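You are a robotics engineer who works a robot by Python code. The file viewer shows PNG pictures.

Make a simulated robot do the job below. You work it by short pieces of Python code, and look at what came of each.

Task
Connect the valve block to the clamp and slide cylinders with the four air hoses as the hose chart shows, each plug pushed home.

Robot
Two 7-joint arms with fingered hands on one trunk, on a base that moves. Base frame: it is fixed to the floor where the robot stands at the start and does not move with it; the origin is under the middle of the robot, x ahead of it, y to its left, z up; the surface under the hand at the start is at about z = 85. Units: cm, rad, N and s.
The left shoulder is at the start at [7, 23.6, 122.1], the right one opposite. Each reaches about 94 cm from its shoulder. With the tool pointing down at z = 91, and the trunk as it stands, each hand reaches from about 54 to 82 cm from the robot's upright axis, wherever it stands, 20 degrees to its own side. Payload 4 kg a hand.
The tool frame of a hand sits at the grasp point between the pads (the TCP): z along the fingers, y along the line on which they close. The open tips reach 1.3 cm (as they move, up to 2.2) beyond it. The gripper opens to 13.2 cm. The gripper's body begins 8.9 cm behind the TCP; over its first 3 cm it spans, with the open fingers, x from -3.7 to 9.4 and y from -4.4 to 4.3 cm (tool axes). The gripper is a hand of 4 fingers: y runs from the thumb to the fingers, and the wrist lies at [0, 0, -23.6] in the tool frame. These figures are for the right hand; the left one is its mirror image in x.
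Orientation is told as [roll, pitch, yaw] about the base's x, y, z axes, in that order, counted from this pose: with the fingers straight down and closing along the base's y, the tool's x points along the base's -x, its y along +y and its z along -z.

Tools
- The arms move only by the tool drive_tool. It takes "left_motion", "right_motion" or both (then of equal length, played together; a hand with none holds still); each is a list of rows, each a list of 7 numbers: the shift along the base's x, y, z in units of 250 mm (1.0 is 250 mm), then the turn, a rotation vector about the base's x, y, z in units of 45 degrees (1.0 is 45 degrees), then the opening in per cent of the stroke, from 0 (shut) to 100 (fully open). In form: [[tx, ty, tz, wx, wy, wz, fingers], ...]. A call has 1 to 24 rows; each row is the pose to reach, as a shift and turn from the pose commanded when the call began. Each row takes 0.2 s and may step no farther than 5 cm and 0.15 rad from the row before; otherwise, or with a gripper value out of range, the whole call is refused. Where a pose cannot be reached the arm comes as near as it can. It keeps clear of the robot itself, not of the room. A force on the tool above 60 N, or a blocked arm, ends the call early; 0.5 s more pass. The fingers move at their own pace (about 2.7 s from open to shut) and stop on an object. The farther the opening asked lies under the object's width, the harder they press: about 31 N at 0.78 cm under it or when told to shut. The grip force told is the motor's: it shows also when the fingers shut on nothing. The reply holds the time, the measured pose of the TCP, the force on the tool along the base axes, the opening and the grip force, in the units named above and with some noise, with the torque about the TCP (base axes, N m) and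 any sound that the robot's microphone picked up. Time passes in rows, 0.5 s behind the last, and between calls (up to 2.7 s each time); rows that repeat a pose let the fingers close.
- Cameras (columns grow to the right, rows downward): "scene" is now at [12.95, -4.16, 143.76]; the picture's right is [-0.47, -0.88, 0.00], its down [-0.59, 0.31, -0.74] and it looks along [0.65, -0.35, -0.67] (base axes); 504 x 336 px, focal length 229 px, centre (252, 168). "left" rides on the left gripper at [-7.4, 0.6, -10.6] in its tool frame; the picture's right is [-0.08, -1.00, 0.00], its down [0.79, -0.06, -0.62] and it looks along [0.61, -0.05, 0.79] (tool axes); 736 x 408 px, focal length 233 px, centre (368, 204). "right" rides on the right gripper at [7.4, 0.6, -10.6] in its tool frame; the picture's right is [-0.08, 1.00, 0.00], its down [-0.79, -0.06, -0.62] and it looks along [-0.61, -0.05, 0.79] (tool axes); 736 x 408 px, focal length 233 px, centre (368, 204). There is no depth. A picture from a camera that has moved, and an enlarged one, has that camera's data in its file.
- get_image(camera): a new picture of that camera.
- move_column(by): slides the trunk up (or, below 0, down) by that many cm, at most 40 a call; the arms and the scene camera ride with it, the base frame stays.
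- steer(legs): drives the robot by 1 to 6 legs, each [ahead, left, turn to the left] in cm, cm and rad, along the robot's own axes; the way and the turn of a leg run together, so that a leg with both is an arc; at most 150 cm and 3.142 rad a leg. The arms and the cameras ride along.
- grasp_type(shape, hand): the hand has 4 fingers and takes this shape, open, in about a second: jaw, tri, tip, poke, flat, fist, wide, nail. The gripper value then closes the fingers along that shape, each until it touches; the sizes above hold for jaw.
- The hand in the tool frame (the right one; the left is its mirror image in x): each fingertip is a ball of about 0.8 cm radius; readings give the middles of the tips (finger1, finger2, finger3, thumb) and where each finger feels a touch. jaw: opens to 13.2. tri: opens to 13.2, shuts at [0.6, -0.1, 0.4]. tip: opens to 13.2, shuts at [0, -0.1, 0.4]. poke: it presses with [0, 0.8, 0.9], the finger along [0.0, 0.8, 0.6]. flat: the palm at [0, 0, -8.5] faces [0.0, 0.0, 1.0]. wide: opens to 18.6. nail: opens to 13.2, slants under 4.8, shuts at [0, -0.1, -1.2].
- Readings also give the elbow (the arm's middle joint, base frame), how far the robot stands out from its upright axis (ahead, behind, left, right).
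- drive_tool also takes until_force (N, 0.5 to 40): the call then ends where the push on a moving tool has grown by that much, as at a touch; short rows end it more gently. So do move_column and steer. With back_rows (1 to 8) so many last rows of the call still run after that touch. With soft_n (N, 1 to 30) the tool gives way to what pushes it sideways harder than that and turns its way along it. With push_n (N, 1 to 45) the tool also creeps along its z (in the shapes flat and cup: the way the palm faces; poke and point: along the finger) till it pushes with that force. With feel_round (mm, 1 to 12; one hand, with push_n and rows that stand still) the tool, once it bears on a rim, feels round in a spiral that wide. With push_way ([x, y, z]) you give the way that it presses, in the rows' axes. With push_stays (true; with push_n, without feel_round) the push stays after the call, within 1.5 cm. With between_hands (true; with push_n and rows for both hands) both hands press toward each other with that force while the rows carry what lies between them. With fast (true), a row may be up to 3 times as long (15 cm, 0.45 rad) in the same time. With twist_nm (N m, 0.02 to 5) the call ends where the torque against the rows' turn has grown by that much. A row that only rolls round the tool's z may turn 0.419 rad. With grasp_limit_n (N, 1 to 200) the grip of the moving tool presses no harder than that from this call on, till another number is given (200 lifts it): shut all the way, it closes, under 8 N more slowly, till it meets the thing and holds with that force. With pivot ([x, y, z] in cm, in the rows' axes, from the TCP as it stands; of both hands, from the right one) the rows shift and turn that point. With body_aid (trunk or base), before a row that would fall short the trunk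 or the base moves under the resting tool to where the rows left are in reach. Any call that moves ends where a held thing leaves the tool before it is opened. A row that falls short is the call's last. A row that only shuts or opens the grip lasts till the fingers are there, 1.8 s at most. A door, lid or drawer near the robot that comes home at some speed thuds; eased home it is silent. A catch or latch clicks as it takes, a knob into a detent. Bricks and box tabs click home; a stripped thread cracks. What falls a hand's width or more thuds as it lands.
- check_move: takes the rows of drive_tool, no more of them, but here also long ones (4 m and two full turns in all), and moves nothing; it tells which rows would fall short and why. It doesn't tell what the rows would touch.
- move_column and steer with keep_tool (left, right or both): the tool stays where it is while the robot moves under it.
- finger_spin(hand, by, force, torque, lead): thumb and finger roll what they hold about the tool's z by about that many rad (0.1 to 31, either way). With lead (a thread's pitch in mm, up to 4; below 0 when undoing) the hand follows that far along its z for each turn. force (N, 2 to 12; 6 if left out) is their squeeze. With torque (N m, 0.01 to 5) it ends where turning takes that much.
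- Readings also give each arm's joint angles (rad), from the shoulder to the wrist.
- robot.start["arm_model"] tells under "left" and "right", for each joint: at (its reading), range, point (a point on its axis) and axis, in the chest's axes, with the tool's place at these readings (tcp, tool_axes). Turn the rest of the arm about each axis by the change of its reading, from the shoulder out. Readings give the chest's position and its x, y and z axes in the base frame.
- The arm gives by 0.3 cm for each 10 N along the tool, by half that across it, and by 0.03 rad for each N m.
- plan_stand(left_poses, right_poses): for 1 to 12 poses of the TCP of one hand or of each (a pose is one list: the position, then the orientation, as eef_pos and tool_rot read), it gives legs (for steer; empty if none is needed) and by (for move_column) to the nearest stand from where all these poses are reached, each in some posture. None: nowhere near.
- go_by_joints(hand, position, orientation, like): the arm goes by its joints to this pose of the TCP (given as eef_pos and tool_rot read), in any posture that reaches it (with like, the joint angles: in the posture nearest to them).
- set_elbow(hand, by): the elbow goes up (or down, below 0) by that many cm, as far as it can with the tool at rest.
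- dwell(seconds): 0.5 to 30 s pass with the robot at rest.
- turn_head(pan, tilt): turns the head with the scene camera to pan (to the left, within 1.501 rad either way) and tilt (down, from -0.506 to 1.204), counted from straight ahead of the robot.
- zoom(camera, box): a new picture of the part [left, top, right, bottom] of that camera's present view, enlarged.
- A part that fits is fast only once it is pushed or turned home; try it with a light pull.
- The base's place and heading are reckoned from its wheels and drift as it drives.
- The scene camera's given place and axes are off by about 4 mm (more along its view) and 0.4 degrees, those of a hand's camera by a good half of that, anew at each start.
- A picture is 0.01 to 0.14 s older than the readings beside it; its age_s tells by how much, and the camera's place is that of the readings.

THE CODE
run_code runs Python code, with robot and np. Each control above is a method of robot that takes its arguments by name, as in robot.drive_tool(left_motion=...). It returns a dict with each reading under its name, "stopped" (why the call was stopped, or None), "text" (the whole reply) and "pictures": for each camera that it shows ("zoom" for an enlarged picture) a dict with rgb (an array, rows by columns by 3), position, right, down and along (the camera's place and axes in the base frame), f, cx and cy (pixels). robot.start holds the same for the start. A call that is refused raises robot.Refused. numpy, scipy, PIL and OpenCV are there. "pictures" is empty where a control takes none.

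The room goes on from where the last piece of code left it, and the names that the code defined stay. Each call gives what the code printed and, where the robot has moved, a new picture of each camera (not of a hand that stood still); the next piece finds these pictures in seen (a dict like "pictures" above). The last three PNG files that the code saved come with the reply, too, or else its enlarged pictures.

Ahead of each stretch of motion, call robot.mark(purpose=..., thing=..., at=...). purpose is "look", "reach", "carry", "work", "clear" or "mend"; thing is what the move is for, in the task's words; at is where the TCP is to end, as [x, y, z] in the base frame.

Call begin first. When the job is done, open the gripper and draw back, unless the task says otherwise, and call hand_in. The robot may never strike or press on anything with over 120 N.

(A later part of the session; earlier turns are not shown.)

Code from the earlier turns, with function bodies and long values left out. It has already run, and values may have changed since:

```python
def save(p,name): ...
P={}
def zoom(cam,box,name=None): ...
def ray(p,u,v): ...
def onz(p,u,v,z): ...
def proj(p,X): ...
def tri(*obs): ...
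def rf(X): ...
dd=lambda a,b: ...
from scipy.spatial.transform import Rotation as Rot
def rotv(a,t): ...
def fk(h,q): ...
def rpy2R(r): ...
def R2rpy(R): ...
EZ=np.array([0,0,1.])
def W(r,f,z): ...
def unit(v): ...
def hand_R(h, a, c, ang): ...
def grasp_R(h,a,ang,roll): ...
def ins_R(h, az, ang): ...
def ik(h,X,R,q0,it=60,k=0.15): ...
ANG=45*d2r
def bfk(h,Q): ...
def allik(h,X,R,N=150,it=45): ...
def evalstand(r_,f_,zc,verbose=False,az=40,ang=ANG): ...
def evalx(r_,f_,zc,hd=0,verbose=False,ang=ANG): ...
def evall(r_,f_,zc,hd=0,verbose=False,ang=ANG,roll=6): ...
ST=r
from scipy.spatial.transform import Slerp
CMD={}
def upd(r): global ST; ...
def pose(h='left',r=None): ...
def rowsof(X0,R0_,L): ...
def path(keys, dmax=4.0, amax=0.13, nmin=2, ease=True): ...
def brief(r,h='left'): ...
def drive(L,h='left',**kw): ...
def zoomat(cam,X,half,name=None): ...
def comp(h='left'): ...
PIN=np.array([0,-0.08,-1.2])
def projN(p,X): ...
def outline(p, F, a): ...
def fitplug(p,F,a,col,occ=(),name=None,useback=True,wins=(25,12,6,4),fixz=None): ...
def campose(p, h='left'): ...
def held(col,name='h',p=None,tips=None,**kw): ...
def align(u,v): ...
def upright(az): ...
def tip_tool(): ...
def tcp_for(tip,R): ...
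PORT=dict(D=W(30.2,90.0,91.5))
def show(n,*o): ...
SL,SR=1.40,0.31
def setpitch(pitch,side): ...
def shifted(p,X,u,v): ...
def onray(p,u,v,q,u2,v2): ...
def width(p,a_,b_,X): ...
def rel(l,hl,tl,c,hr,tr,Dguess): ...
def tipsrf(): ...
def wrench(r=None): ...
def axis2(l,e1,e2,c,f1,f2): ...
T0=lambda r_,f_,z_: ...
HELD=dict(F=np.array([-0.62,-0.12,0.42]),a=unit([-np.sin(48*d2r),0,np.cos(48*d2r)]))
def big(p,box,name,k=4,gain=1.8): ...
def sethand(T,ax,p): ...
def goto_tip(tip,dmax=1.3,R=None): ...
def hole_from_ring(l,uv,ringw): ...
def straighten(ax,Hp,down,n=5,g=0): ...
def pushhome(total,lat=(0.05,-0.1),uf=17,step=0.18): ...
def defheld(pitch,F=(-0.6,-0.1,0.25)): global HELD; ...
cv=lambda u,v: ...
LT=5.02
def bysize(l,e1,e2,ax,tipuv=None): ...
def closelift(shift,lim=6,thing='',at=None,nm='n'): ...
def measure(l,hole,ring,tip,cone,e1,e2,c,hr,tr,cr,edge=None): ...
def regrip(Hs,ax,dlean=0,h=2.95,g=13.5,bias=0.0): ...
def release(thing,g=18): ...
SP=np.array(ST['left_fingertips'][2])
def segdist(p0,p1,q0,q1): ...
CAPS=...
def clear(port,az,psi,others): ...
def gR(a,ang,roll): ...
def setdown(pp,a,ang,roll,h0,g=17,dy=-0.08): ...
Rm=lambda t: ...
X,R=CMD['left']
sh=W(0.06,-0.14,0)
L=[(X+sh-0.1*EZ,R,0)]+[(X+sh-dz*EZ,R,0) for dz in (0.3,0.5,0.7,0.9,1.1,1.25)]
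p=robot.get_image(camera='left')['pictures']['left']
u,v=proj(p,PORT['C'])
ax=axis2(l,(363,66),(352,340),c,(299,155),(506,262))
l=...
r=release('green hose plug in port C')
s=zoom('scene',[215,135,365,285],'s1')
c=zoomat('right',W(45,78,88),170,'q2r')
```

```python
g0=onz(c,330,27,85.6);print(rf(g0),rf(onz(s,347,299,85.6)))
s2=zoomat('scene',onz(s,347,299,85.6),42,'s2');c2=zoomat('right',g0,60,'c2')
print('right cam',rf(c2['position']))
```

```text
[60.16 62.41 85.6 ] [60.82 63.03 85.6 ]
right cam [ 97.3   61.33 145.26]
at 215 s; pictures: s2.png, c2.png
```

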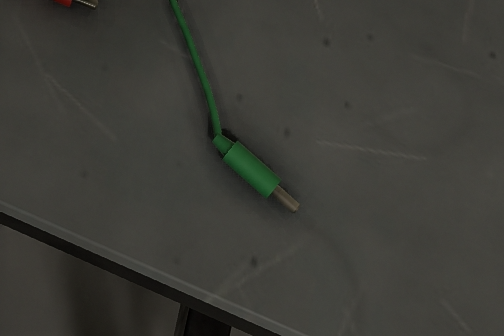

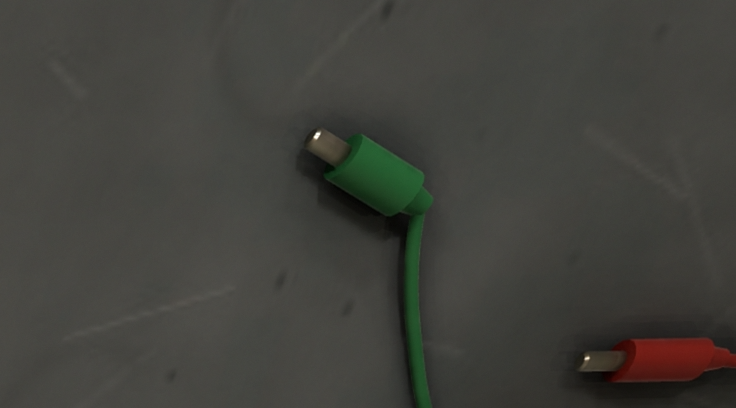

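```python
for nm,a_,b_ in (('tip',(297,208),(316,140)),('front',(272,187),(344,157)),('back',(232,152),(408,191)),('cone',(217,139),(424,204))):
    X,e=tri((s2,*a_),(c2,*b_));print(nm,rf(X),np.round(e,2),rf(onz(s2,*a_,85.6)),rf(onz(c2,*b_,85.6)))
print('edge',rf(onz(s2,100,245,84.95)),rf(onz(s2,280,324,84.95)))
print(ANG,SL,LT,CAPS,SP)
```

```text
tip [63.08 61.44 86.87] [0.05 0.05] [63.33 62.   85.6 ] [62.36 61.39 85.6 ]
front [61.8  61.94 86.67] [0.13 0.13] [61.96 62.51 85.6 ] [61.23 61.84 85.6 ]
back [59.5  62.78 86.96] [0.06 0.06] [59.7  63.41 85.6 ] [58.66 62.76 85.6 ]
cone [58.69 63.15 86.8 ] [0.08 0.08] [58.84 63.75 85.6 ] [57.95 63.11 85.6 ]
edge [54.66 56.34 84.95] [63.69 56.47 84.95]
0.7853981633974483 1.4 5.02 {'thD': ((0, -1.5, -1.25), (0, -3.3, -1.9), 0.95), 'thM': ((0, -3.3, -1.9), (0, -5.5, -4.4), 1.25), 'thP': ((0, -5.5, -4.4), (0, -3, -9.5), 1.35), 'fD': ((0, 1.1, -1.1), (0, 3.3, -1.7), 0.85), 'fM': ((0, 3.3, -1.7), (0, 5.2, -4.4), 1.1), 'fP': ((0, 5.2, -4.4), (0, 3.2, -9.3), 1.15), 's1': ((-2.3, 8.6, 0), (-2.3, 3.2, -9.3), 1.15), 's1o': ((-2.3, 10.2, -1), (-2.3, 3.2, -9.3), 1.15), 's3': ((2.3, 8.6, 0), (2.3, 3.2, -9.3), 1.15), 'palm': ((0, 0, -12), (0, 0, -20), 4.5), 'cam': ((-7.4, 0.6, -10.8), (-5, 0.6, -14), 2.0)} [ 2.26 10.21 -1.26]
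at 215 s; pictures: none, as the robot has not moved
```

```python
s1=P['s1'];c1=P['q2r']
sp=np.array([(200,52),(205,44),(215,41),(240,46),(258,62),(266,90),(275,115),(297,150),(302,190),(318,240),(335,287)],float)
rp=np.array([(557,331),(572,346),(545,354),(510,347),(470,308),(420,257),(380,228),(358,165),(348,80),(347,38)],float)
def dens(p,n=20): return np.concatenate([np.linspace(p[i],p[i+1],n,endpoint=False) for i in range(len(p)-1)]+[p[-1:]])
for q in rp:
    best=min(((sum(tri((s1,*k),(c1,*q))[1]),tuple(k)) for k in dens(sp)));print(q,np.round(best[1]),rf(tri((s1,*best[1]),(c1,*q))[0]))
print(ST['left_fingertips'])
a=unit(W(0.93,-0.37,0));pp=W(60.2,62.3,85.6)
Rg=gR(a,41,7);X0,R0=CMD['left']
Xpre=pp-Rg@PIN-3.0*Rg[:,2]+2.5*EZ
print('rot',np.degrees(Rot.from_matrix(Rg@R0.T).magnitude()),rf(Rot.from_matrix(Rg@R0.T).as_rotvec()))
sl=Slerp([0,1],Rot.from_matrix([R0,Rg]))
keys=[(X0,R0,18),(W(26,81,103),sl(0.12).as_matrix(),18),(W(43,69,101),sl(0.6).as_matrix(),18),(Xpre,Rg,17)]
L=path(keys,3.5,0.14);print(len(L))
for X,R,g in L[::2]+[L[-1]]:
    print(rf(X),'thumb',rf(X+R@np.array([0,-5.5,-4.4])),'s1',rf(X+R@np.array([-2.3,10.2,-1.2])),'s3',rf(X+R@np.array([2.3,10.2,-1.2])),'cam',rf(X+R@np.array([-7.4,.6,-10.6])),'wr',rf(X+R@np.array([0,0,-23.6])))
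print(robot.check_move(left_motion=rowsof(X0,R0,L))['text'])
```

```text
[557. 331.] [254.  58.] [ 37.51  85.78 102.42]
[572. 346.] [210.  43.] [28.91 89.9  98.39]
[545. 354.] [222.  42.] [30.86 91.01 98.22]
[510. 347.] [202.  50.] [26.03 94.41 91.17]
[470. 308.] [265.  87.] [40.12 86.5  95.98]
[420. 257.] [284. 129.] [45.06 82.38 92.25]
[380. 228.] [298. 158.] [48.57 80.14 89.29]
[358. 165.] [307. 205.] [52.07 74.3  86.45]
[348.  80.] [326. 261.] [56.82 66.66 86.34]
[347.  38.] [335. 287.] [58.81 63.34 86.76]
[[-2.31, 9.99, -0.99], [0.01, 1.97, -1.14], [2.3, 10.23, -1.17], [0.09, -2.14, -1.31]]
rot 139.94674074370775 [-1.85 -0.25  1.58]
20
[24.33 88.04 99.14] thumb [ 18.9   91.24 102.28] s1 [27.57 78.03 98.76] s3 [ 30.45  79.91 101.82] cam [ 13.91  80.97 102.13] wr [ 10.73  80.14 116.73]
[ 25.5   82.49 102.67] thumb [ 19.64  85.41 105.26] s1 [ 29.93  73.   103.77] s3 [ 32.47  75.63 106.57] cam [ 15.93  74.68 106.53] wr [ 12.45  75.54 121.07]
[ 27.8   77.93 102.93] thumb [ 21.42  80.24 104.82] s1 [ 33.69  69.75 105.95] s3 [ 35.64  73.26 108.18] cam [ 19.5   69.5  108.18] wr [ 15.3   72.57 122.21]
[ 31.39  74.81 102.64] thumb [ 24.64  76.31 103.96] s1 [ 38.44  68.54 107.31] s3 [ 39.66  72.72 108.8 ] cam [ 24.41  66.27 109.4 ] wr [ 19.12  71.28 122.48]
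[ 35.8   72.4  102.14] thumb [ 28.84  72.93 103.07] s1 [ 43.59  68.5  108.05] s3 [ 44.02  73.04 108.68] cam [ 30.06  64.28 110.43] wr [ 23.42  70.78 122.17]
[ 40.39  70.29 101.48] thumb [ 33.4   69.77 102.21] s1 [ 48.45  69.07 108.13] s3 [ 48.08  73.64 107.83] cam [ 35.73  63.11 111.18] wr [ 27.57  70.54 121.29]
[ 44.61  68.16 100.54] thumb [ 37.78  66.59 101.29] s1 [ 52.45  69.7  107.38] s3 [ 51.33  73.99 106.16] cam [ 40.8   62.34 111.45] wr [ 31.06  70.09 119.77]
[48.85 66.2  98.21] thumb [42.36 63.64 99.2 ] s1 [ 56.01  70.41 104.68] s3 [ 54.23  74.11 102.6 ] cam [ 45.59  62.08 110.04] wr [ 34.32  69.51 116.51]
[53.25 64.5  94.66] thumb [47.25 61.1  96.08] s1 [ 59.3   71.09 100.21] s3 [57.02 73.94 97.41] cam [ 50.21  62.31 107.04] wr [ 37.57  68.79 111.77]
[57.77 63.06 90.4 ] thumb [52.37 59.02 92.42] s1 [62.36 71.57 94.56] s3 [59.76 73.36 91.21] cam [ 54.59  62.86 102.94] wr [ 40.84  67.85 106.13]
[58.91 62.74 89.28] thumb [53.68 58.57 91.48] s1 [63.1  71.64 93.03] s3 [60.46 73.15 89.58] cam [ 55.65  63.04 101.8 ] wr [ 41.67  67.57 104.65]
every row is in reach
left fingertips at the last pose, as now bent (base frame): [[44.6, -84.1, 92.7], [40.0, -77.8, 90.1], [47.2, -82.2, 89.4], [37.0, -74.8, 89.7]]
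at 215 s; pictures: scene
```

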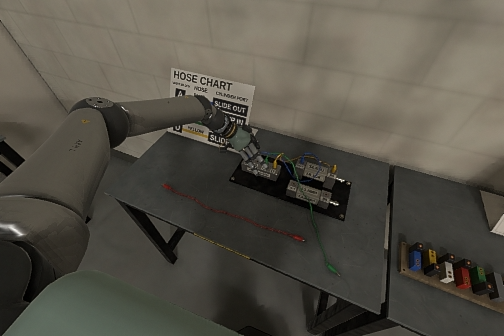

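```python
robot.mark(purpose='reach',thing='green hose, free plug',at=(pp-Rg@PIN).tolist())
r=drive(L)
l=zoomat('left',pp,110,'n1');c=zoomat('right',pp,60,'n1r')
```

```text
t 219.9 stop None |rf [58.82 62.74 89.1 ] F [-0.4, -0.1, -0.2] T [0.04, 0.01, 0.01] gap 2.44 grip 0.0
   q [0.937, 0.349, -1.491, 1.342, -0.855, 0.227, 1.874] elbow [ 16.51  50.34 119.76] chest [-0.27, -54.81, 139.66]
   > left joints allow a turn about the tool's z of: [5.585, -1.396]
at 220 s; pictures: scene, left, n1.png, n1r.png
```

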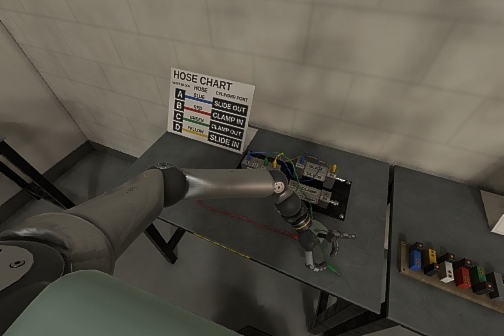

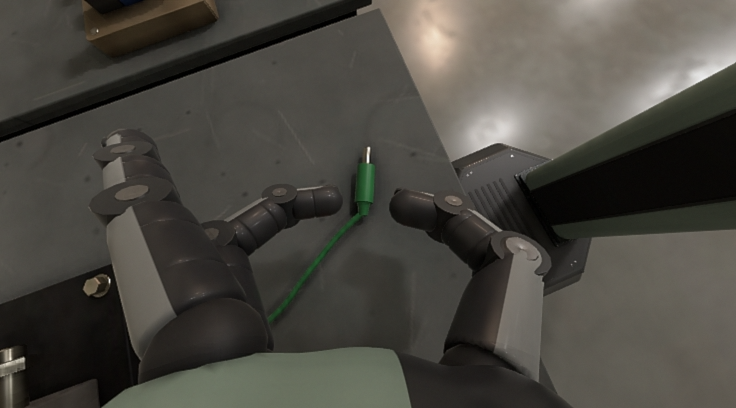

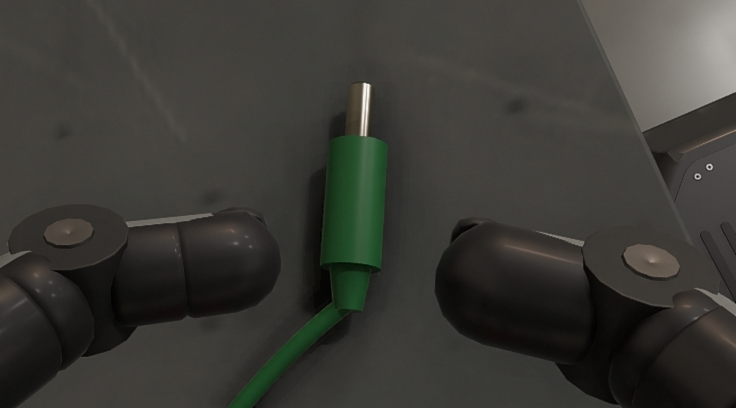

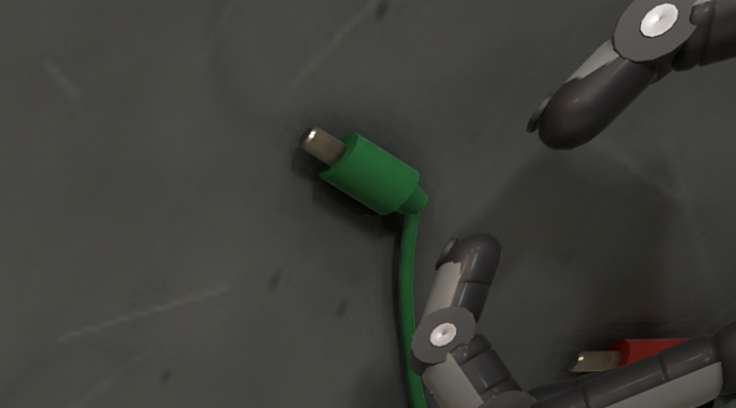

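```python
tp=onz(l,361.5,86,85.6);fr_=onz(l,358,143,85.6);bk=onz(l,351,268,85.6);cn=onz(l,349,308,85.6)
print(rf(tp),rf(fr_),rf(bk),rf(cn),np.linalg.norm(tp-cn),np.linalg.norm(fr_-bk),np.linalg.norm(onz(l,329,142,85.6)-onz(l,387,145,85.6)))
a=unit(tp-cn);print(rf(a));pp=fr_-1.6*a;print(rf(pp))
Rg=gR(a,41,7);Xg=pp+0.55*EZ-Rg@PIN
for t in ST['left_fingertips']: print(rf(Xg+Rg@np.array(t)))
print([rf(onz(l,*k,85.2)) for k in ((330,313),(240,405))])
```

```text
[62.8  61.56 85.6 ] [61.58 62.06 85.6 ] [59.  63.1 85.6] [58.2  63.41 85.6 ] 4.959191128767156 2.7791218261363824 1.270428245472944
[ 0.93 -0.37  0.  ]
[60.09 62.66 85.6 ]
[65.25 71.44 89.18]
[60.89 64.54 86.35]
[62.6  72.91 85.66]
[59.26 60.74 85.94]
[array([58.3 , 63.84, 85.2 ]), array([57.08, 66.26, 85.2 ])]
at 220 s; pictures: none, as the robot has not moved
```

```python
robot.mark(purpose='reach',thing='green hose, free plug',at=(pp-Rg@PIN).tolist())
r=setdown(pp,a,41,7,0.55)
l=zoomat('left',pp,85,'n2');c=zoomat('right',pp,60,'n2r')
```

```text
t 221.3 stop None |rf [61.1  62.38 85.56] F [0.5, 0.0, 0.4] T [0.01, 0.03, -0.04] gap 2.44 grip 0.1
   q [0.906, 0.257, -1.539, 1.203, -0.801, 0.248, 1.826] elbow [ 19.41  50.46 118.56] chest [-0.2, -54.78, 139.71]
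   > left joints allow a turn about the tool's z of: [5.585, -1.745]
t 222.3 stop None |rf [61.13 62.37 85.42] F [-0.5, -0.3, 3.8] T [0.05, 0.06, 0.0] gap 2.43 grip 0.1
   q [0.902, 0.253, -1.541, 1.192, -0.799, 0.253, 1.819] elbow [ 19.67  50.21 118.66] chest [-0.25, -54.76, 139.72]
   > left_touch: [-, -, [2.9, 10.22, -0.76], [0.6, -2.35, -0.37]]
   > left joints allow a turn about the tool's z of: [5.585, -1.745]
[array([55.86, 66.42, 77.14]), array([59.48, 63.61, 84.47]), array([52.71, 63.71, 79.21]), array([62.04, 63.03, 87.68])] [ 0.17 -0.04  0.05]
at 222 s; pictures: scene, left, n2.png, n2r.png
```

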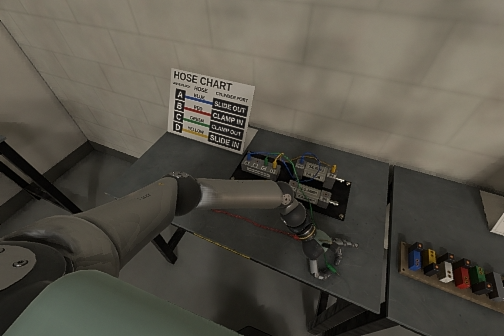

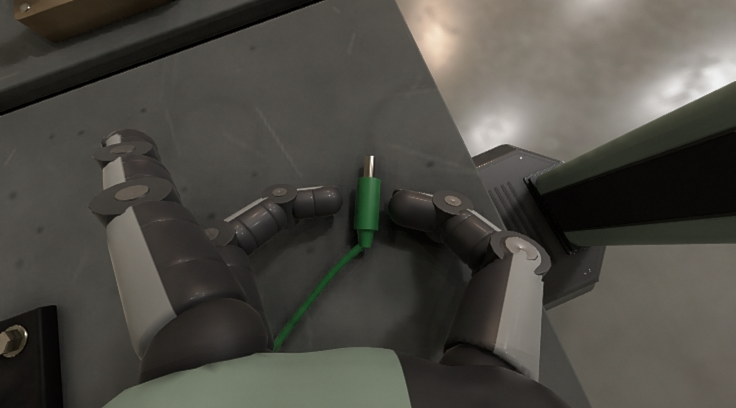

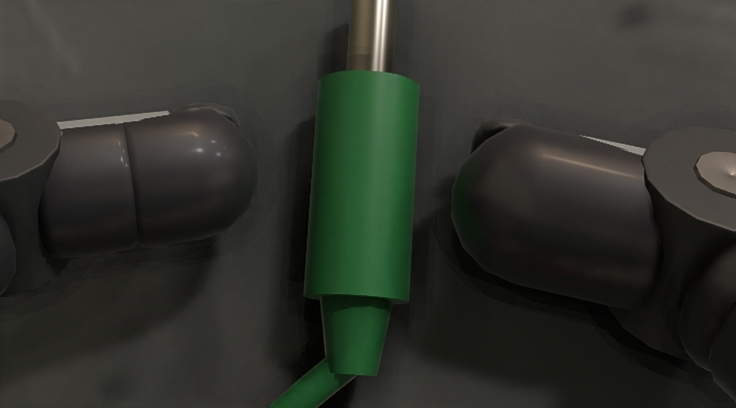

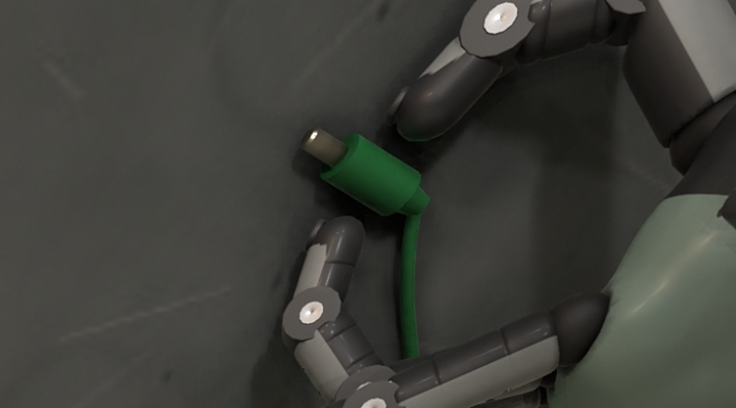

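```python
import types
used=set()
for n,f in list(globals().items()):
    if isinstance(f,types.FunctionType) and f.__globals__ is globals():
        def names(co):
            s_=set(co.co_names)
            for k in co.co_consts:
                if isinstance(k,types.CodeType): s_|=names(k)
            return s_
        for m in names(f.__code__):
            if m in globals() and not isinstance(globals()[m],(types.FunctionType,types.ModuleType,type)): used.add((m,n))
d={}
for m,n in used:d.setdefault(m,[]).append(n)
for m in sorted(d):print(m,d[m])
```

```text
ANG ['upright']
CAMP ['campose']
CAMR ['campose']
CAPS ['clear', 'f']
CH ['fitplug']
CMD ['release', 'regrip', 'closelift', 'drive', 'setdown', 'pushhome', 'straighten', 'comp', 'goto_tip']
EF ['evall', 'evalx', 'W', 'evalstand', 'ins_R']
ER ['ins_R', 'evalstand', 'evall', 'evalx', 'W']
EZ ['W', 'setdown', 'pushhome', 'evalstand', 'straighten', 'goto_tip', 'ins_R', 'f', 'release', 'clear', 'evall', 'gR', 'grasp_R', 'upright', 'closelift', 'evalx']
GL ['evall', 'evalx', 'evalstand']
GR ['evall', 'evalx', 'evalstand']
HELD ['goto_tip', 'sethand', 'tip_tool', 'setpitch', 'defheld', 'upright', 'held']
LT ['measure']
MD ['fk', 'allik', 'bfk', 'ik']
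P ['zoom', 'held']
PIN ['clear', 'closelift', 'setdown', 'f']
PL ['outline', 'fitplug']
PORT ['f', 'clear']
PR ['outline']
PT ['evall', 'evalx', 'evalstand']
R ['T0']
R0 ['rpy2R', 'R2rpy']
SG ['ins_R', 'hand_R']
SL ['tip_tool', 'fitplug', 'sethand']
SR ['fitplug']
ST ['held', 'upd', 'wrench', 'tipsrf', 'pose']
T ['rowsof', 'evalstand', 'sethand', 'allik', 'regrip', 'gR', 'ik', 'measure', 'campose', 'evall', 'evalx', 'held', 'R2rpy']
c_ ['evalstand', 'allik', 'hand_R', 'fitplug', 'evall', 'evalx', 'campose']
cp ['T0']
d2r ['evall', 'regrip', 'defheld', 'gR', 'upright', 'evalx', 'evalstand', 'f', 'setpitch', 'clear']
ef ['rf']
er ['rf']
pp ['closelift']
pts ['dd']
r_ ['path', 'rowsof', 'fitplug', 'ik']
rng ['allik']
robot ['zoom', 'zoomat', 'release', 'closelift', 'drive']
sl_ ['Rm']
th ['T0']
x ['fitplug', 'onray', 'measure']
at 222 s; pictures: none, as the robot has not moved
```

```python
R0=np.diag([-1.,1.,-1.]);CMD['left']=pose()
print(np.degrees(Rot.from_matrix(pose()[1]@Rg.T).magnitude()),tipsrf(),rf(pp))
print(rf(onz(l,369,78,85.6)),rf(onz(l,357,300,85.6)))
```

```text
0.22024275390275613 [array([65.37, 71.34, 89.22]), array([61.02, 64.42, 86.4 ]), array([62.7 , 72.8 , 85.71]), array([59.41, 60.62, 85.98])] [60.09 62.66 85.6 ]
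[61.62 62.12 85.6 ] [59.01 63.16 85.6 ]
at 222 s; pictures: none, as the robot has not moved
```

```python
r=closelift(W(-0.05,0.11,0),7,'green hose plug to CLAMP OUT',(PORT['CO']+4*EZ).tolist(),'n')
c=zoomat('right',pp+3*EZ,60,'n2r')
```

```text
t 224.2 stop None |rf [60.97 62.59 85.52] F [1.8, 0.8, 5.7] T [-0.14, -0.34, 0.06] gap 0.96 grip 6.9
   q [0.901, 0.26, -1.538, 1.196, -0.791, 0.251, 1.81] elbow [ 19.78  50.38 118.33] chest [-0.22, -54.73, 139.72]
   > left_touch: [-, [0.28, 0.58, -0.56], [2.81, 9.77, -0.5], [0.16, -0.66, -0.68]]
   > left joints allow a turn about the tool's z of: [5.585, -1.745]
[[-2.33, 8.19, 0.2], [0.02, 1.04, -1.15], [2.29, 9.81, -0.77], [-0.05, -1.38, -1.35]] [array([65.44, 69.31, 88.23]), array([60.49, 63.78, 86.39]), array([62.67, 72.54, 85.63]), array([59.5 , 61.56, 86.25])]
2.42
t 225.5 stop None |rf [60.93 62.36 89.45] F [-0.5, -0.2, 0.2] T [-0.03, 0.0, 0.04] gap 0.75 grip 3.3
   q [0.93, 0.307, -1.487, 1.325, -0.85, 0.208, 1.888] elbow [ 17.72  50.65 119.55] chest [-0.21, -54.76, 139.71]
   > left_touch: [-, [0.3, 0.52, -0.6], -, [0.22, -0.75, -0.64]]
   > left joints allow a turn about the tool's z of: [5.585, -1.396]
[[-2.23, 8.78, -0.14], [-0.01, 1.07, -1.05], [2.28, 8.8, -0.18], [-0.05, -1.44, -1.21]]
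at 226 s; pictures: scene, left, n3.png, n4.png, n2r.png
```

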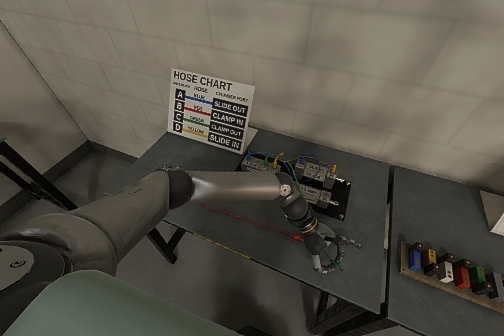

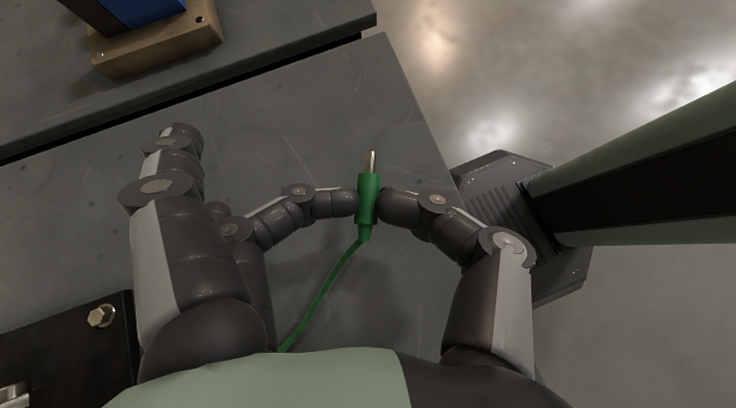

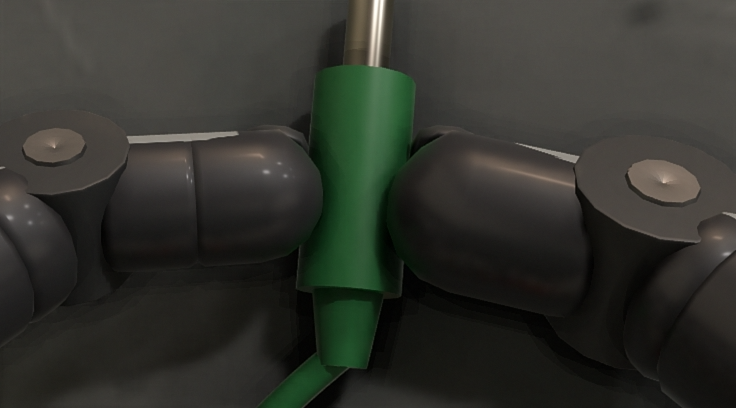

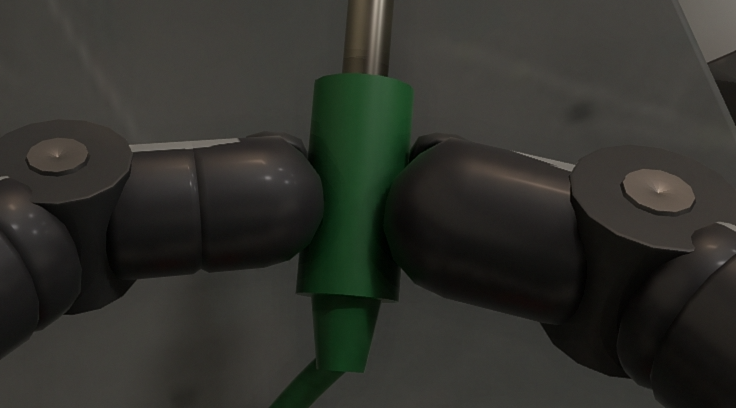

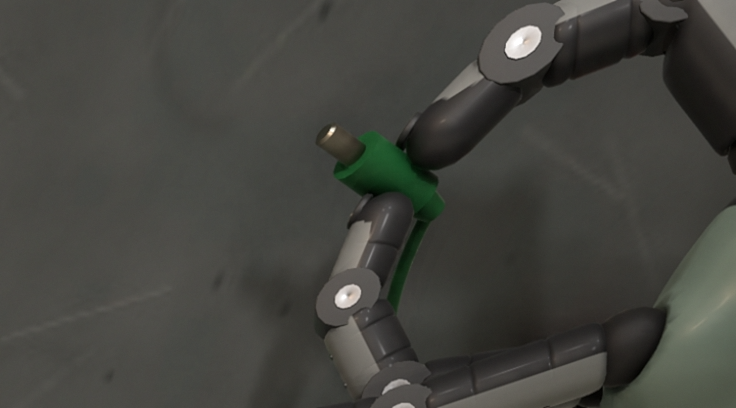

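```python
cCO=zoomat('right',PORT['CO']+2*EZ,30,'refCO');cCI=zoomat('right',PORT['CI']+2*EZ,30,'refCI')
defheld(44);Ri=upright(48);Xa,Ra=CMD['left']
sl=Slerp([0,1],Rot.from_matrix([Ra,Ri]));print(np.degrees(Rot.from_matrix(Ri@Ra.T).magnitude()),rf(Rot.from_matrix(Ri@Ra.T).as_rotvec()))
keys=[(Xa,Ra,0),(W(57,65,96),sl(0.3).as_matrix(),0),(W(50,73,108),sl(0.75).as_matrix(),0),(W(42,85,120),Ri,0),(W(37,98,121),Ri,0)]
L=path(keys,2.9,0.125);print(len(L))
for X,R,g in L[::3]+[L[-1]]:
    print(rf(X),'thumb',rf(X+R@np.array([0,-5.5,-4.4])),'s1',rf(X+R@np.array([-2.3,8.8,-.2])),'cone',rf(R@-HELD['a']),'wr',rf(X+R@np.array([0,0,-23.6])))
if len(L)<=24: print(robot.check_move(left_motion=rowsof(Xa,Ra,L))['text'])
```

```text
128.00150318132887 [ 1.73  0.51 -1.32]
26
[60.62 62.71 90.24] thumb [55.26 58.61 92.24] s1 [65.31 69.77 93.56] cone [-0.9   0.43 -0.02] wr [ 43.68  67.22 106.04]
[58.44 63.91 93.63] thumb [52.4  60.58 95.03] s1 [64.78 68.59 98.18] cone [-0.78  0.59  0.2 ] wr [ 43.8   66.98 111.88]
[56.15 65.75 97.45] thumb [49.59 63.45 98.57] s1 [ 63.61  67.51 102.35] cone [-0.62  0.65  0.44] wr [ 43.54  66.3  117.39]
[ 53.71  68.35 101.71] thumb [ 46.86  67.22 102.9 ] s1 [ 61.61  67.06 106.03] cone [-0.43  0.6   0.67] wr [ 42.58  65.64 122.34]
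[ 50.99  71.72 106.36] thumb [ 44.13  71.71 107.97] s1 [ 58.6   67.65 109.24] cone [-0.25  0.46  0.85] wr [ 40.61  65.45 126.61]
[ 47.57  76.04 112.22] thumb [ 40.91  76.8  114.38] s1 [ 54.44  70.2  113.45] cone [-0.12  0.28  0.95] wr [ 37.17  67.03 131.4 ]
[ 43.92  81.17 118.11] thumb [ 37.53  82.39 120.8 ] s1 [ 49.93  74.35 117.84] cone [-0.04  0.11  0.99] wr [ 33.13  70.26 136.03]
[ 40.59  88.61 120.48] thumb [ 34.41  90.05 123.53] s1 [ 45.95  81.37 119.2 ] cone [ 0. -0.  1.] wr [ 29.37  76.65 137.45]
[ 37.51  96.65 120.99] thumb [ 31.33  98.1  124.04] s1 [ 42.87  89.41 119.71] cone [ 0. -0.  1.] wr [ 26.29  84.69 137.96]
[ 37.  98. 121.] thumb [ 30.82  99.45 124.05] s1 [ 42.36  90.76 119.72] cone [ 0. -0.  1.] wr [ 25.78  86.04 137.97]
at 226 s; pictures: refCO.png, refCI.png
```

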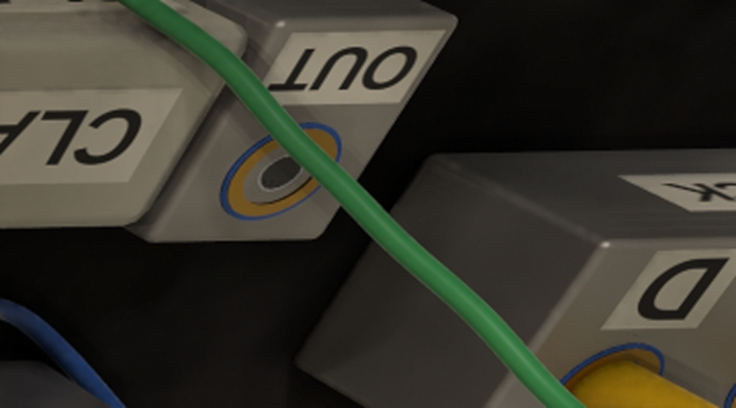

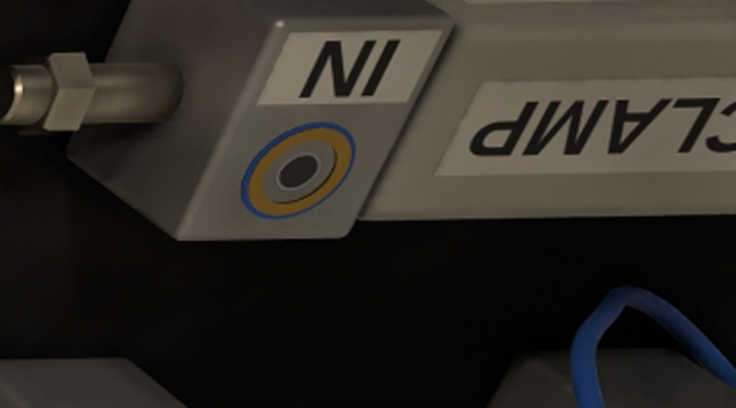

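```python
HR={'CO':(cCO,(281,174)),'CI':(cCI,(298,172))}
def repix(p1,uv,p2): return ((uv[0]-p1['cx'])/p1['f']*p2['f']+p2['cx'],(uv[1]-p1['cy'])/p1['f']*p2['f']+p2['cy'])
keys=[(Xa,Ra,0),(W(57,65,96),sl(0.3).as_matrix(),0),(W(50,73,108),sl(0.75).as_matrix(),0),(W(42.5,85,118),Ri,0),(W(37,98,119),Ri,0)]
L=path(keys,3.1,0.135);print(len(L))
ck=robot.check_move(left_motion=rowsof(Xa,Ra,L))['text'];print(ck)
if len(L)<=24 and 'every row is in reach' in ck:
    robot.mark(purpose='carry',thing='green hose plug to CLAMP OUT',at=tcp_for(PORT['CO']+2.5*EZ,Ri).tolist())
    r=drive(L);print(r['left_fingertips'])
    X,R=pose();l=zoomat('left',X+R@PIN,110,'n4')
    s=zoom('scene',[225,100,375,250],'s1');c=zoomat('right',W(38,90,100),170,'q2r')
```

```text
24
every row is in reach
left fingertips at the last pose, as now bent (base frame): [[70.0, -71.6, 117.4], [77.3, -68.8, 119.5], [71.6, -74.5, 120.5], [79.4, -67.6, 119.5]]
t 230.9 stop None |rf [ 37.02  97.97 118.89] F [0.1, 0.4, 0.6] T [0.01, 0.0, 0.03] gap 0.78 grip 3.3
   q [1.667, 0.483, -1.71, 1.124, -0.749, 0.202, -0.017] elbow [ 11.39  54.55 142.62] chest [-0.17, -54.75, 139.92]
   > left_touch: [-, [0.34, 0.46, -0.5], -, [0.2, -0.77, -0.56]]
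   > left joints allow a turn about the tool's z of: [3.491, -5.061]
[[-2.37, 8.99, -0.21], [-0.01, 1.07, -1.05], [2.31, 9.03, -0.17], [-0.05, -1.44, -1.21]]
at 231 s; pictures: scene, left, n4.png, s1.png, q2r.png
```

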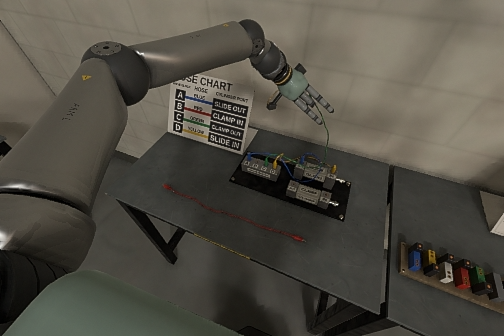

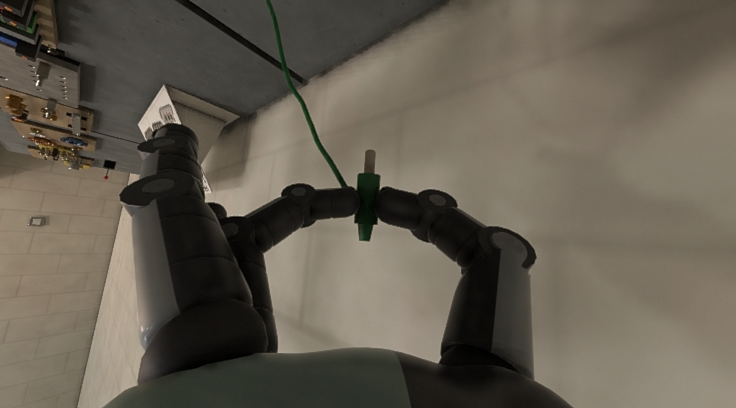

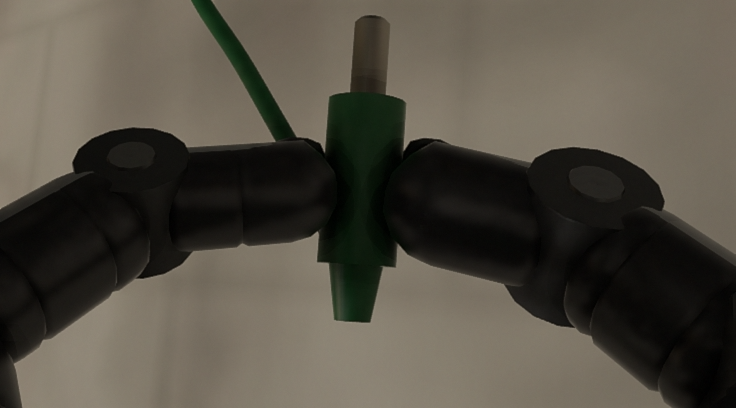

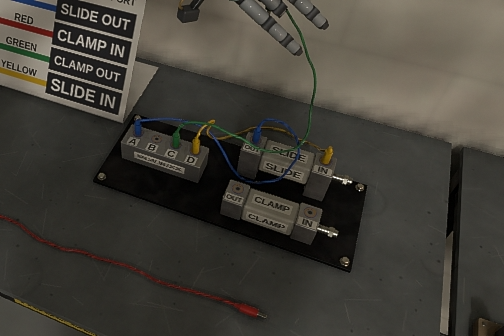

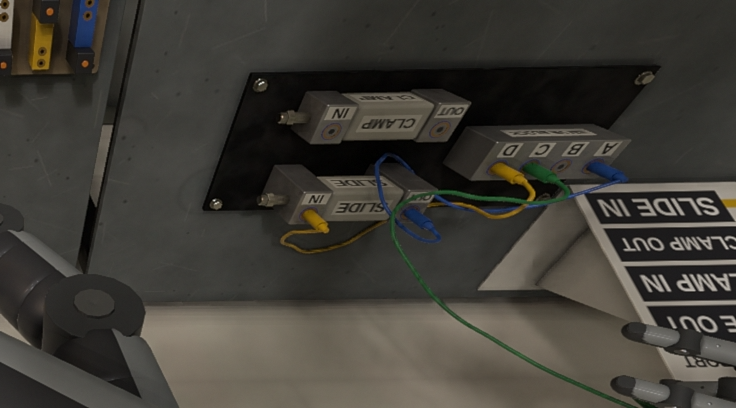

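```python
s=zoom('scene',[235,110,345,220],'s1');c=zoomat('right',W(38,92,102),110,'q2r')
```

```text
at 231 s; pictures: s1.png, q2r.png
```

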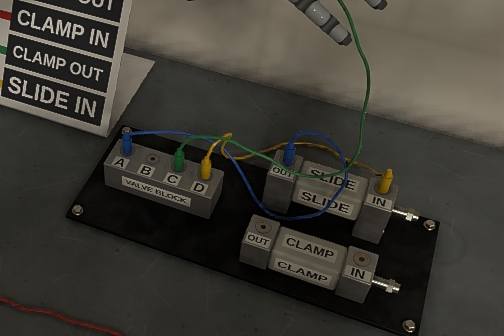

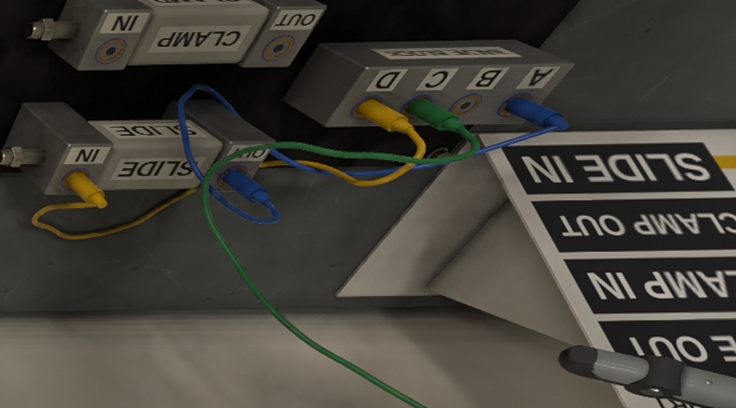

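```python
def trace(s,sp,c,rp):
    D=dens(np.array(sp,float));i0=0
    for q in rp:
        e=[sum(tri((s,*k),(c,*q))[1]) for k in D[i0:]];i=int(np.argmin(e))+i0
        print(q,np.round(D[i]),rf(tri((s,*D[i]),(c,*q))[0]),round(min(e),2))
trace(s,[(181,147),(190,139),(210,137),(235,143),(265,158),(290,174),(320,178),(350,166),(362,140),(368,80),(355,35),(340,0)],c,[(475,150),(420,160),(350,155),(280,146),(230,157),(206,190),(225,245),(275,312),(340,360),(420,405)])
print('blue')
trace(s,[(290,143),(303,133),(330,141),(345,160),(345,185),(320,211),(285,218),(255,200),(238,168),(215,145),(180,135),(130,132)],c,[(277,215),(250,220),(210,192),(190,155),(181,105),(200,88),(230,108),(270,150)])
```

```text
(475, 150) [220. 139.] [ 32.62  88.67 100.53] 0.0
(420, 160) [200. 138.] [28.93 92.54 95.59] 0.0
(350, 155) [259. 155.] [37.2  90.75 97.76] 0.02
(280, 146) [326. 176.] [ 45.61  88.41 100.33] 0.0
(230, 157) [326. 176.] [45.52 90.95 97.63] 0.02
(206, 190) [352. 162.] [47.83 92.43 99.6 ] 0.0
(225, 245) [363. 128.] [ 47.81  94.65 103.16] 0.12
(275, 312) [367.  86.] [ 46.75  96.61 107.72] 0.01
(340, 360) [360.  53.] [ 44.91  97.45 111.23] 0.0
(420, 405) [349.  21.] [ 42.79  97.78 114.63] 0.06
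blue
(277, 215) [308. 135.] [ 41.99  94.33 100.02] 0.0
(250, 220) [302. 134.] [40.99 96.44 97.75] 0.01
(210, 192) [345. 160.] [47.01 92.87 99.19] 0.03
(190, 155) [241. 174.] [33.61 99.73 83.12] 0.03
(181, 105) [270. 209.] [39.65 93.16 85.65] 0.01
(200, 88) [284. 217.] [41.99 89.98 88.81] 0.0
(230, 108) [254. 198.] [37.37 92.39 87.64] 0.01
(270, 150) [345. 176.] [ 47.62  87.91 101.67] 0.01
at 231 s; pictures: none, as the robot has not moved
```

```python
Xa,Ra=CMD['left'];Xh=tcp_for(PORT['CO']+2.3*EZ,Ri)+comp();print(rf(Xh))
keys=[(Xa,Ra,0),(W(39,101,110),Ri,0),(W(40.5,96,105),Ri,0),(Xh+W(0,1.5,7.5),Ri,0),(Xh+3*EZ,Ri,0),(Xh,Ri,0)]
L=path(keys,2.0,0.1);print(len(L))
r=drive(L);print(r['left_fingertips'])
p=robot.get_image(camera='left')['pictures']['left'];u,v=proj(p,PORT['CO']+2.6*EZ)
l=zoom('left',[u-130,v-52,u+130,v+92],'q2');c=zoomat('right',PORT['CO']+4*EZ,34,'q2r');s=zoom('scene',[235,110,365,240],'s1')
```

```text
[39.77 85.91 94.91]
19
t 235.2 stop None |rf [39.76 85.67 94.63] F [0.3, 0.0, -0.7] T [0.02, 0.05, 0.0] gap 0.79 grip 3.1
   q [1.279, 0.618, -1.827, 1.456, -0.342, -0.143, -0.101] elbow [  7.34  51.19 129.79] chest [-0.18, -54.69, 139.39]
   > left_touch: [-, [0.25, 0.54, -0.52], -, [0.22, -0.66, -0.55]]
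   > left joints allow a turn about the tool's z of: [3.316, -4.538]
[[-2.37, 8.99, -0.21], [-0.01, 1.07, -1.05], [2.31, 9.03, -0.17], [-0.05, -1.44, -1.21]]
at 235 s; pictures: scene, left, q2.png, q2r.png, s1.png
```

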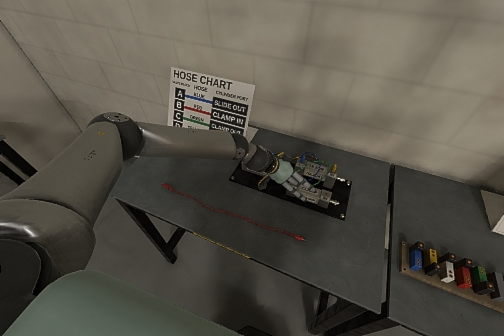

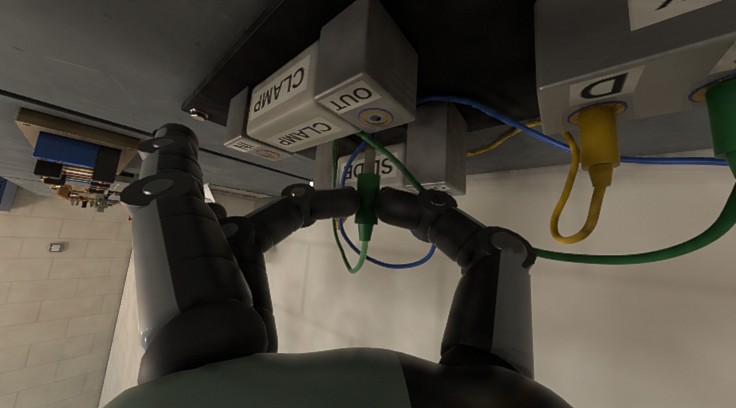

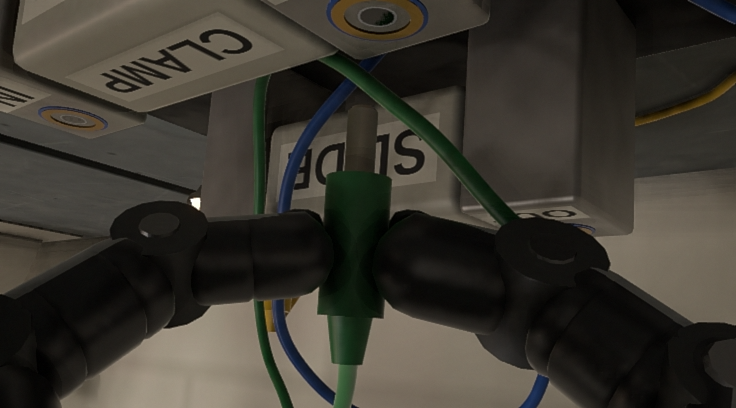

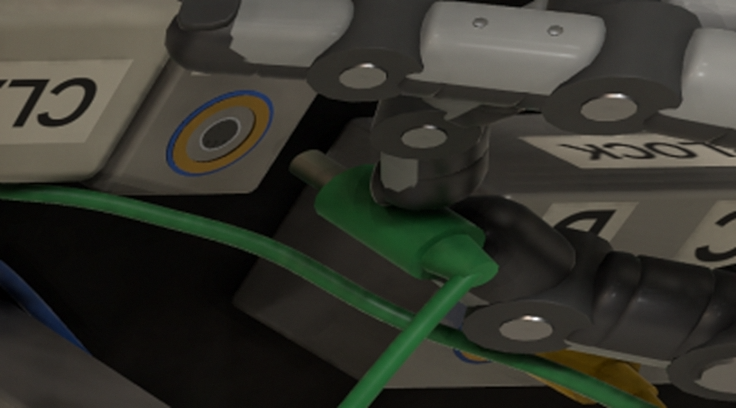

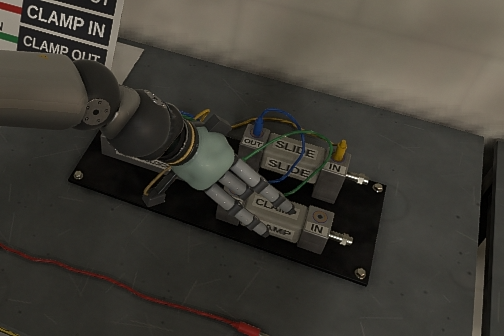

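```python
l=zoom('left',[250,103,496,249],'q2')
```

```text
at 235 s; pictures: q2.png
```

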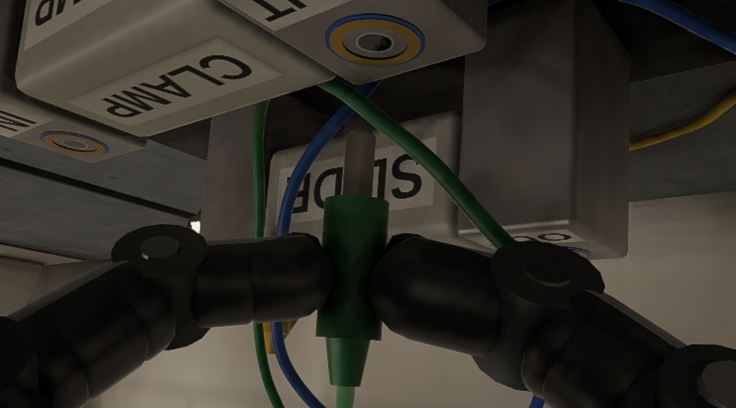

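```python
Hs,T,ax=measure(l,(375.5,42),((325,38),(426,46)),(361,133),(345,385),(325,198),(389,201),c,(220,134),(303,163),(484,268))
print(rf(comp()))
```

```text
up axis rfz [0.013, 0.028, 1.0] tilt 1.7704319644211781
pitch 45.4 side -0.5
hole [39.65 85.89 90.25]
by size [ 0.16 -0.07  1.97]
by right [-0.03 -0.3   2.09] [-1.1  -2.78]
[0.01 0.25 0.28]
at 235 s; pictures: none, as the robot has not moved
```

```python
sethand(T,ax,l)
r=drive(goto_tip(Hs+0.45*EZ,1.0))
p=robot.get_image(camera='left')['pictures']['left'];u,v=proj(p,Hs);print(u,v)
l=zoom('left',[u-100,v-16,u+100,v+108],'q2');c=zoomat('right',PORT['CO']+3*EZ,30,'q2r')
```

```text
t 236.4 stop None |rf [39.6  86.01 92.96] F [-0.9, -0.3, 1.0] T [0.01, -0.03, -0.01] gap 0.79 grip 3.6
   q [1.236, 0.609, -1.831, 1.415, -0.276, -0.129, -0.141] elbow [  8.09  50.87 128.9 ] chest [-0.19, -54.69, 139.39]
   > left_touch: [-, [0.3, 0.48, -0.52], -, [0.24, -0.74, -0.61]]
   > left joints allow a turn about the tool's z of: [3.316, -4.712]
369.49544399202165 140.1028269394362
at 236 s; pictures: scene, left, q2.png, q2r.png
```

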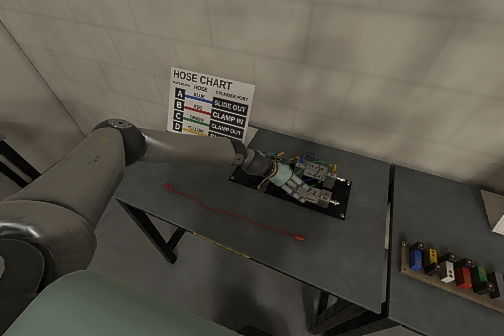

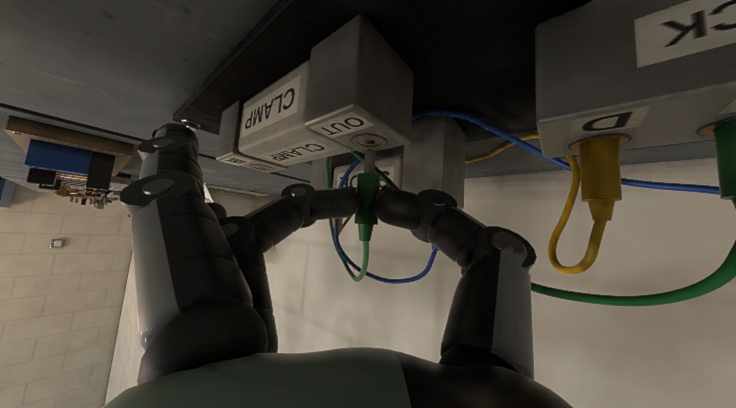

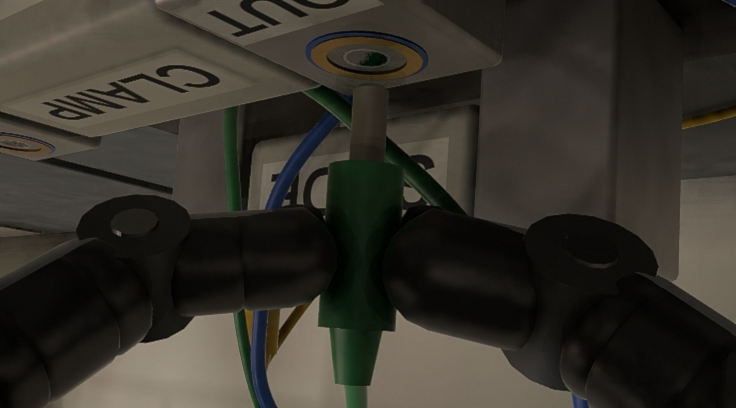

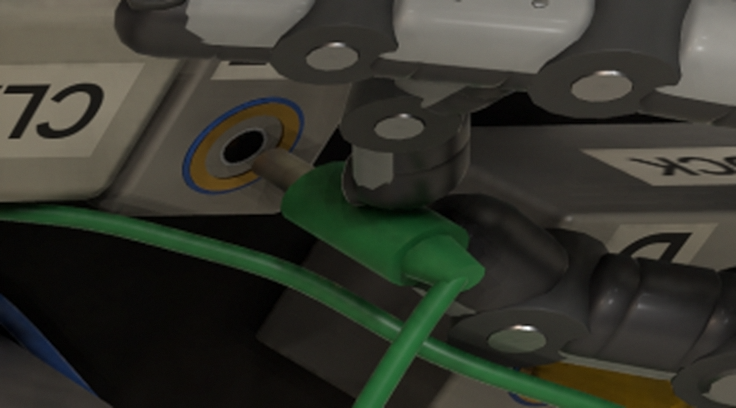

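```python
Hs,T,ax=measure(l,(366.5,58),((305,54),(429,61)),(371,89),(352,384),(329,162),(403,166),c,(243,146),(267,162),(469,273))
print(rf(comp()))
```

```text
up axis rfz [0.0, 0.01, 1.0] tilt 0.5919985078872809
pitch 46.0 side -0.5
hole [39.7  85.92 90.33]
by size [0.27 0.51 0.34]
by right [-0.09  0.07  0.54] [-0.81 -1.91]
[0.11 0.24 0.31]
at 236 s; pictures: none, as the robot has not moved
```

```python
X,R=CMD['left'];sh=W(0.06,-0.07,0)
robot.mark(purpose='work',thing='green hose plug into CLAMP OUT',at=(pose()[0]+sh-2.0*EZ).tolist())
L=[(X+sh-0.1*EZ,R,0)]+[(X+sh-dz*EZ,R,0) for dz in (0.3,0.5,0.7,0.85,1.0,1.15)]
r=drive(L,until_force=2.5);wrench();print(r['left_fingertips'])
p=robot.get_image(camera='left')['pictures']['left'];u,v=proj(p,Hs);print(u,v)
l=zoom('left',[u-100,v-20,u+100,v+104],'q2');c=zoomat('right',PORT['CO']+3*EZ,30,'q2r')
```

```text
t 238.4 stop None |rf [39.78 85.87 91.75] F [-0.4, -0.8, 0.8] T [-0.01, -0.01, -0.02] gap 0.81 grip 3.1
   q [1.215, 0.597, -1.833, 1.389, -0.258, -0.122, -0.154] elbow [  8.11  50.72 128.19] chest [-0.2, -54.69, 139.39]
   > left_touch: [-, [0.38, 0.49, -0.49], -, [0.34, -0.7, -0.5]]
   > left joints allow a turn about the tool's z of: [3.316, -4.712]
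   F rfz [ 0.89 -0.09  0.8 ] T at pinch [ 0.02 -0.02 -0.03] pinch [39.05 85.35 92.54]
[[-2.37, 8.99, -0.21], [-0.06, 1.06, -1.15], [2.31, 9.03, -0.17], [-0.05, -1.44, -1.21]]
367.63520374789016 165.0343460795621
at 238 s; pictures: scene, left, q2.png, q2r.png
```

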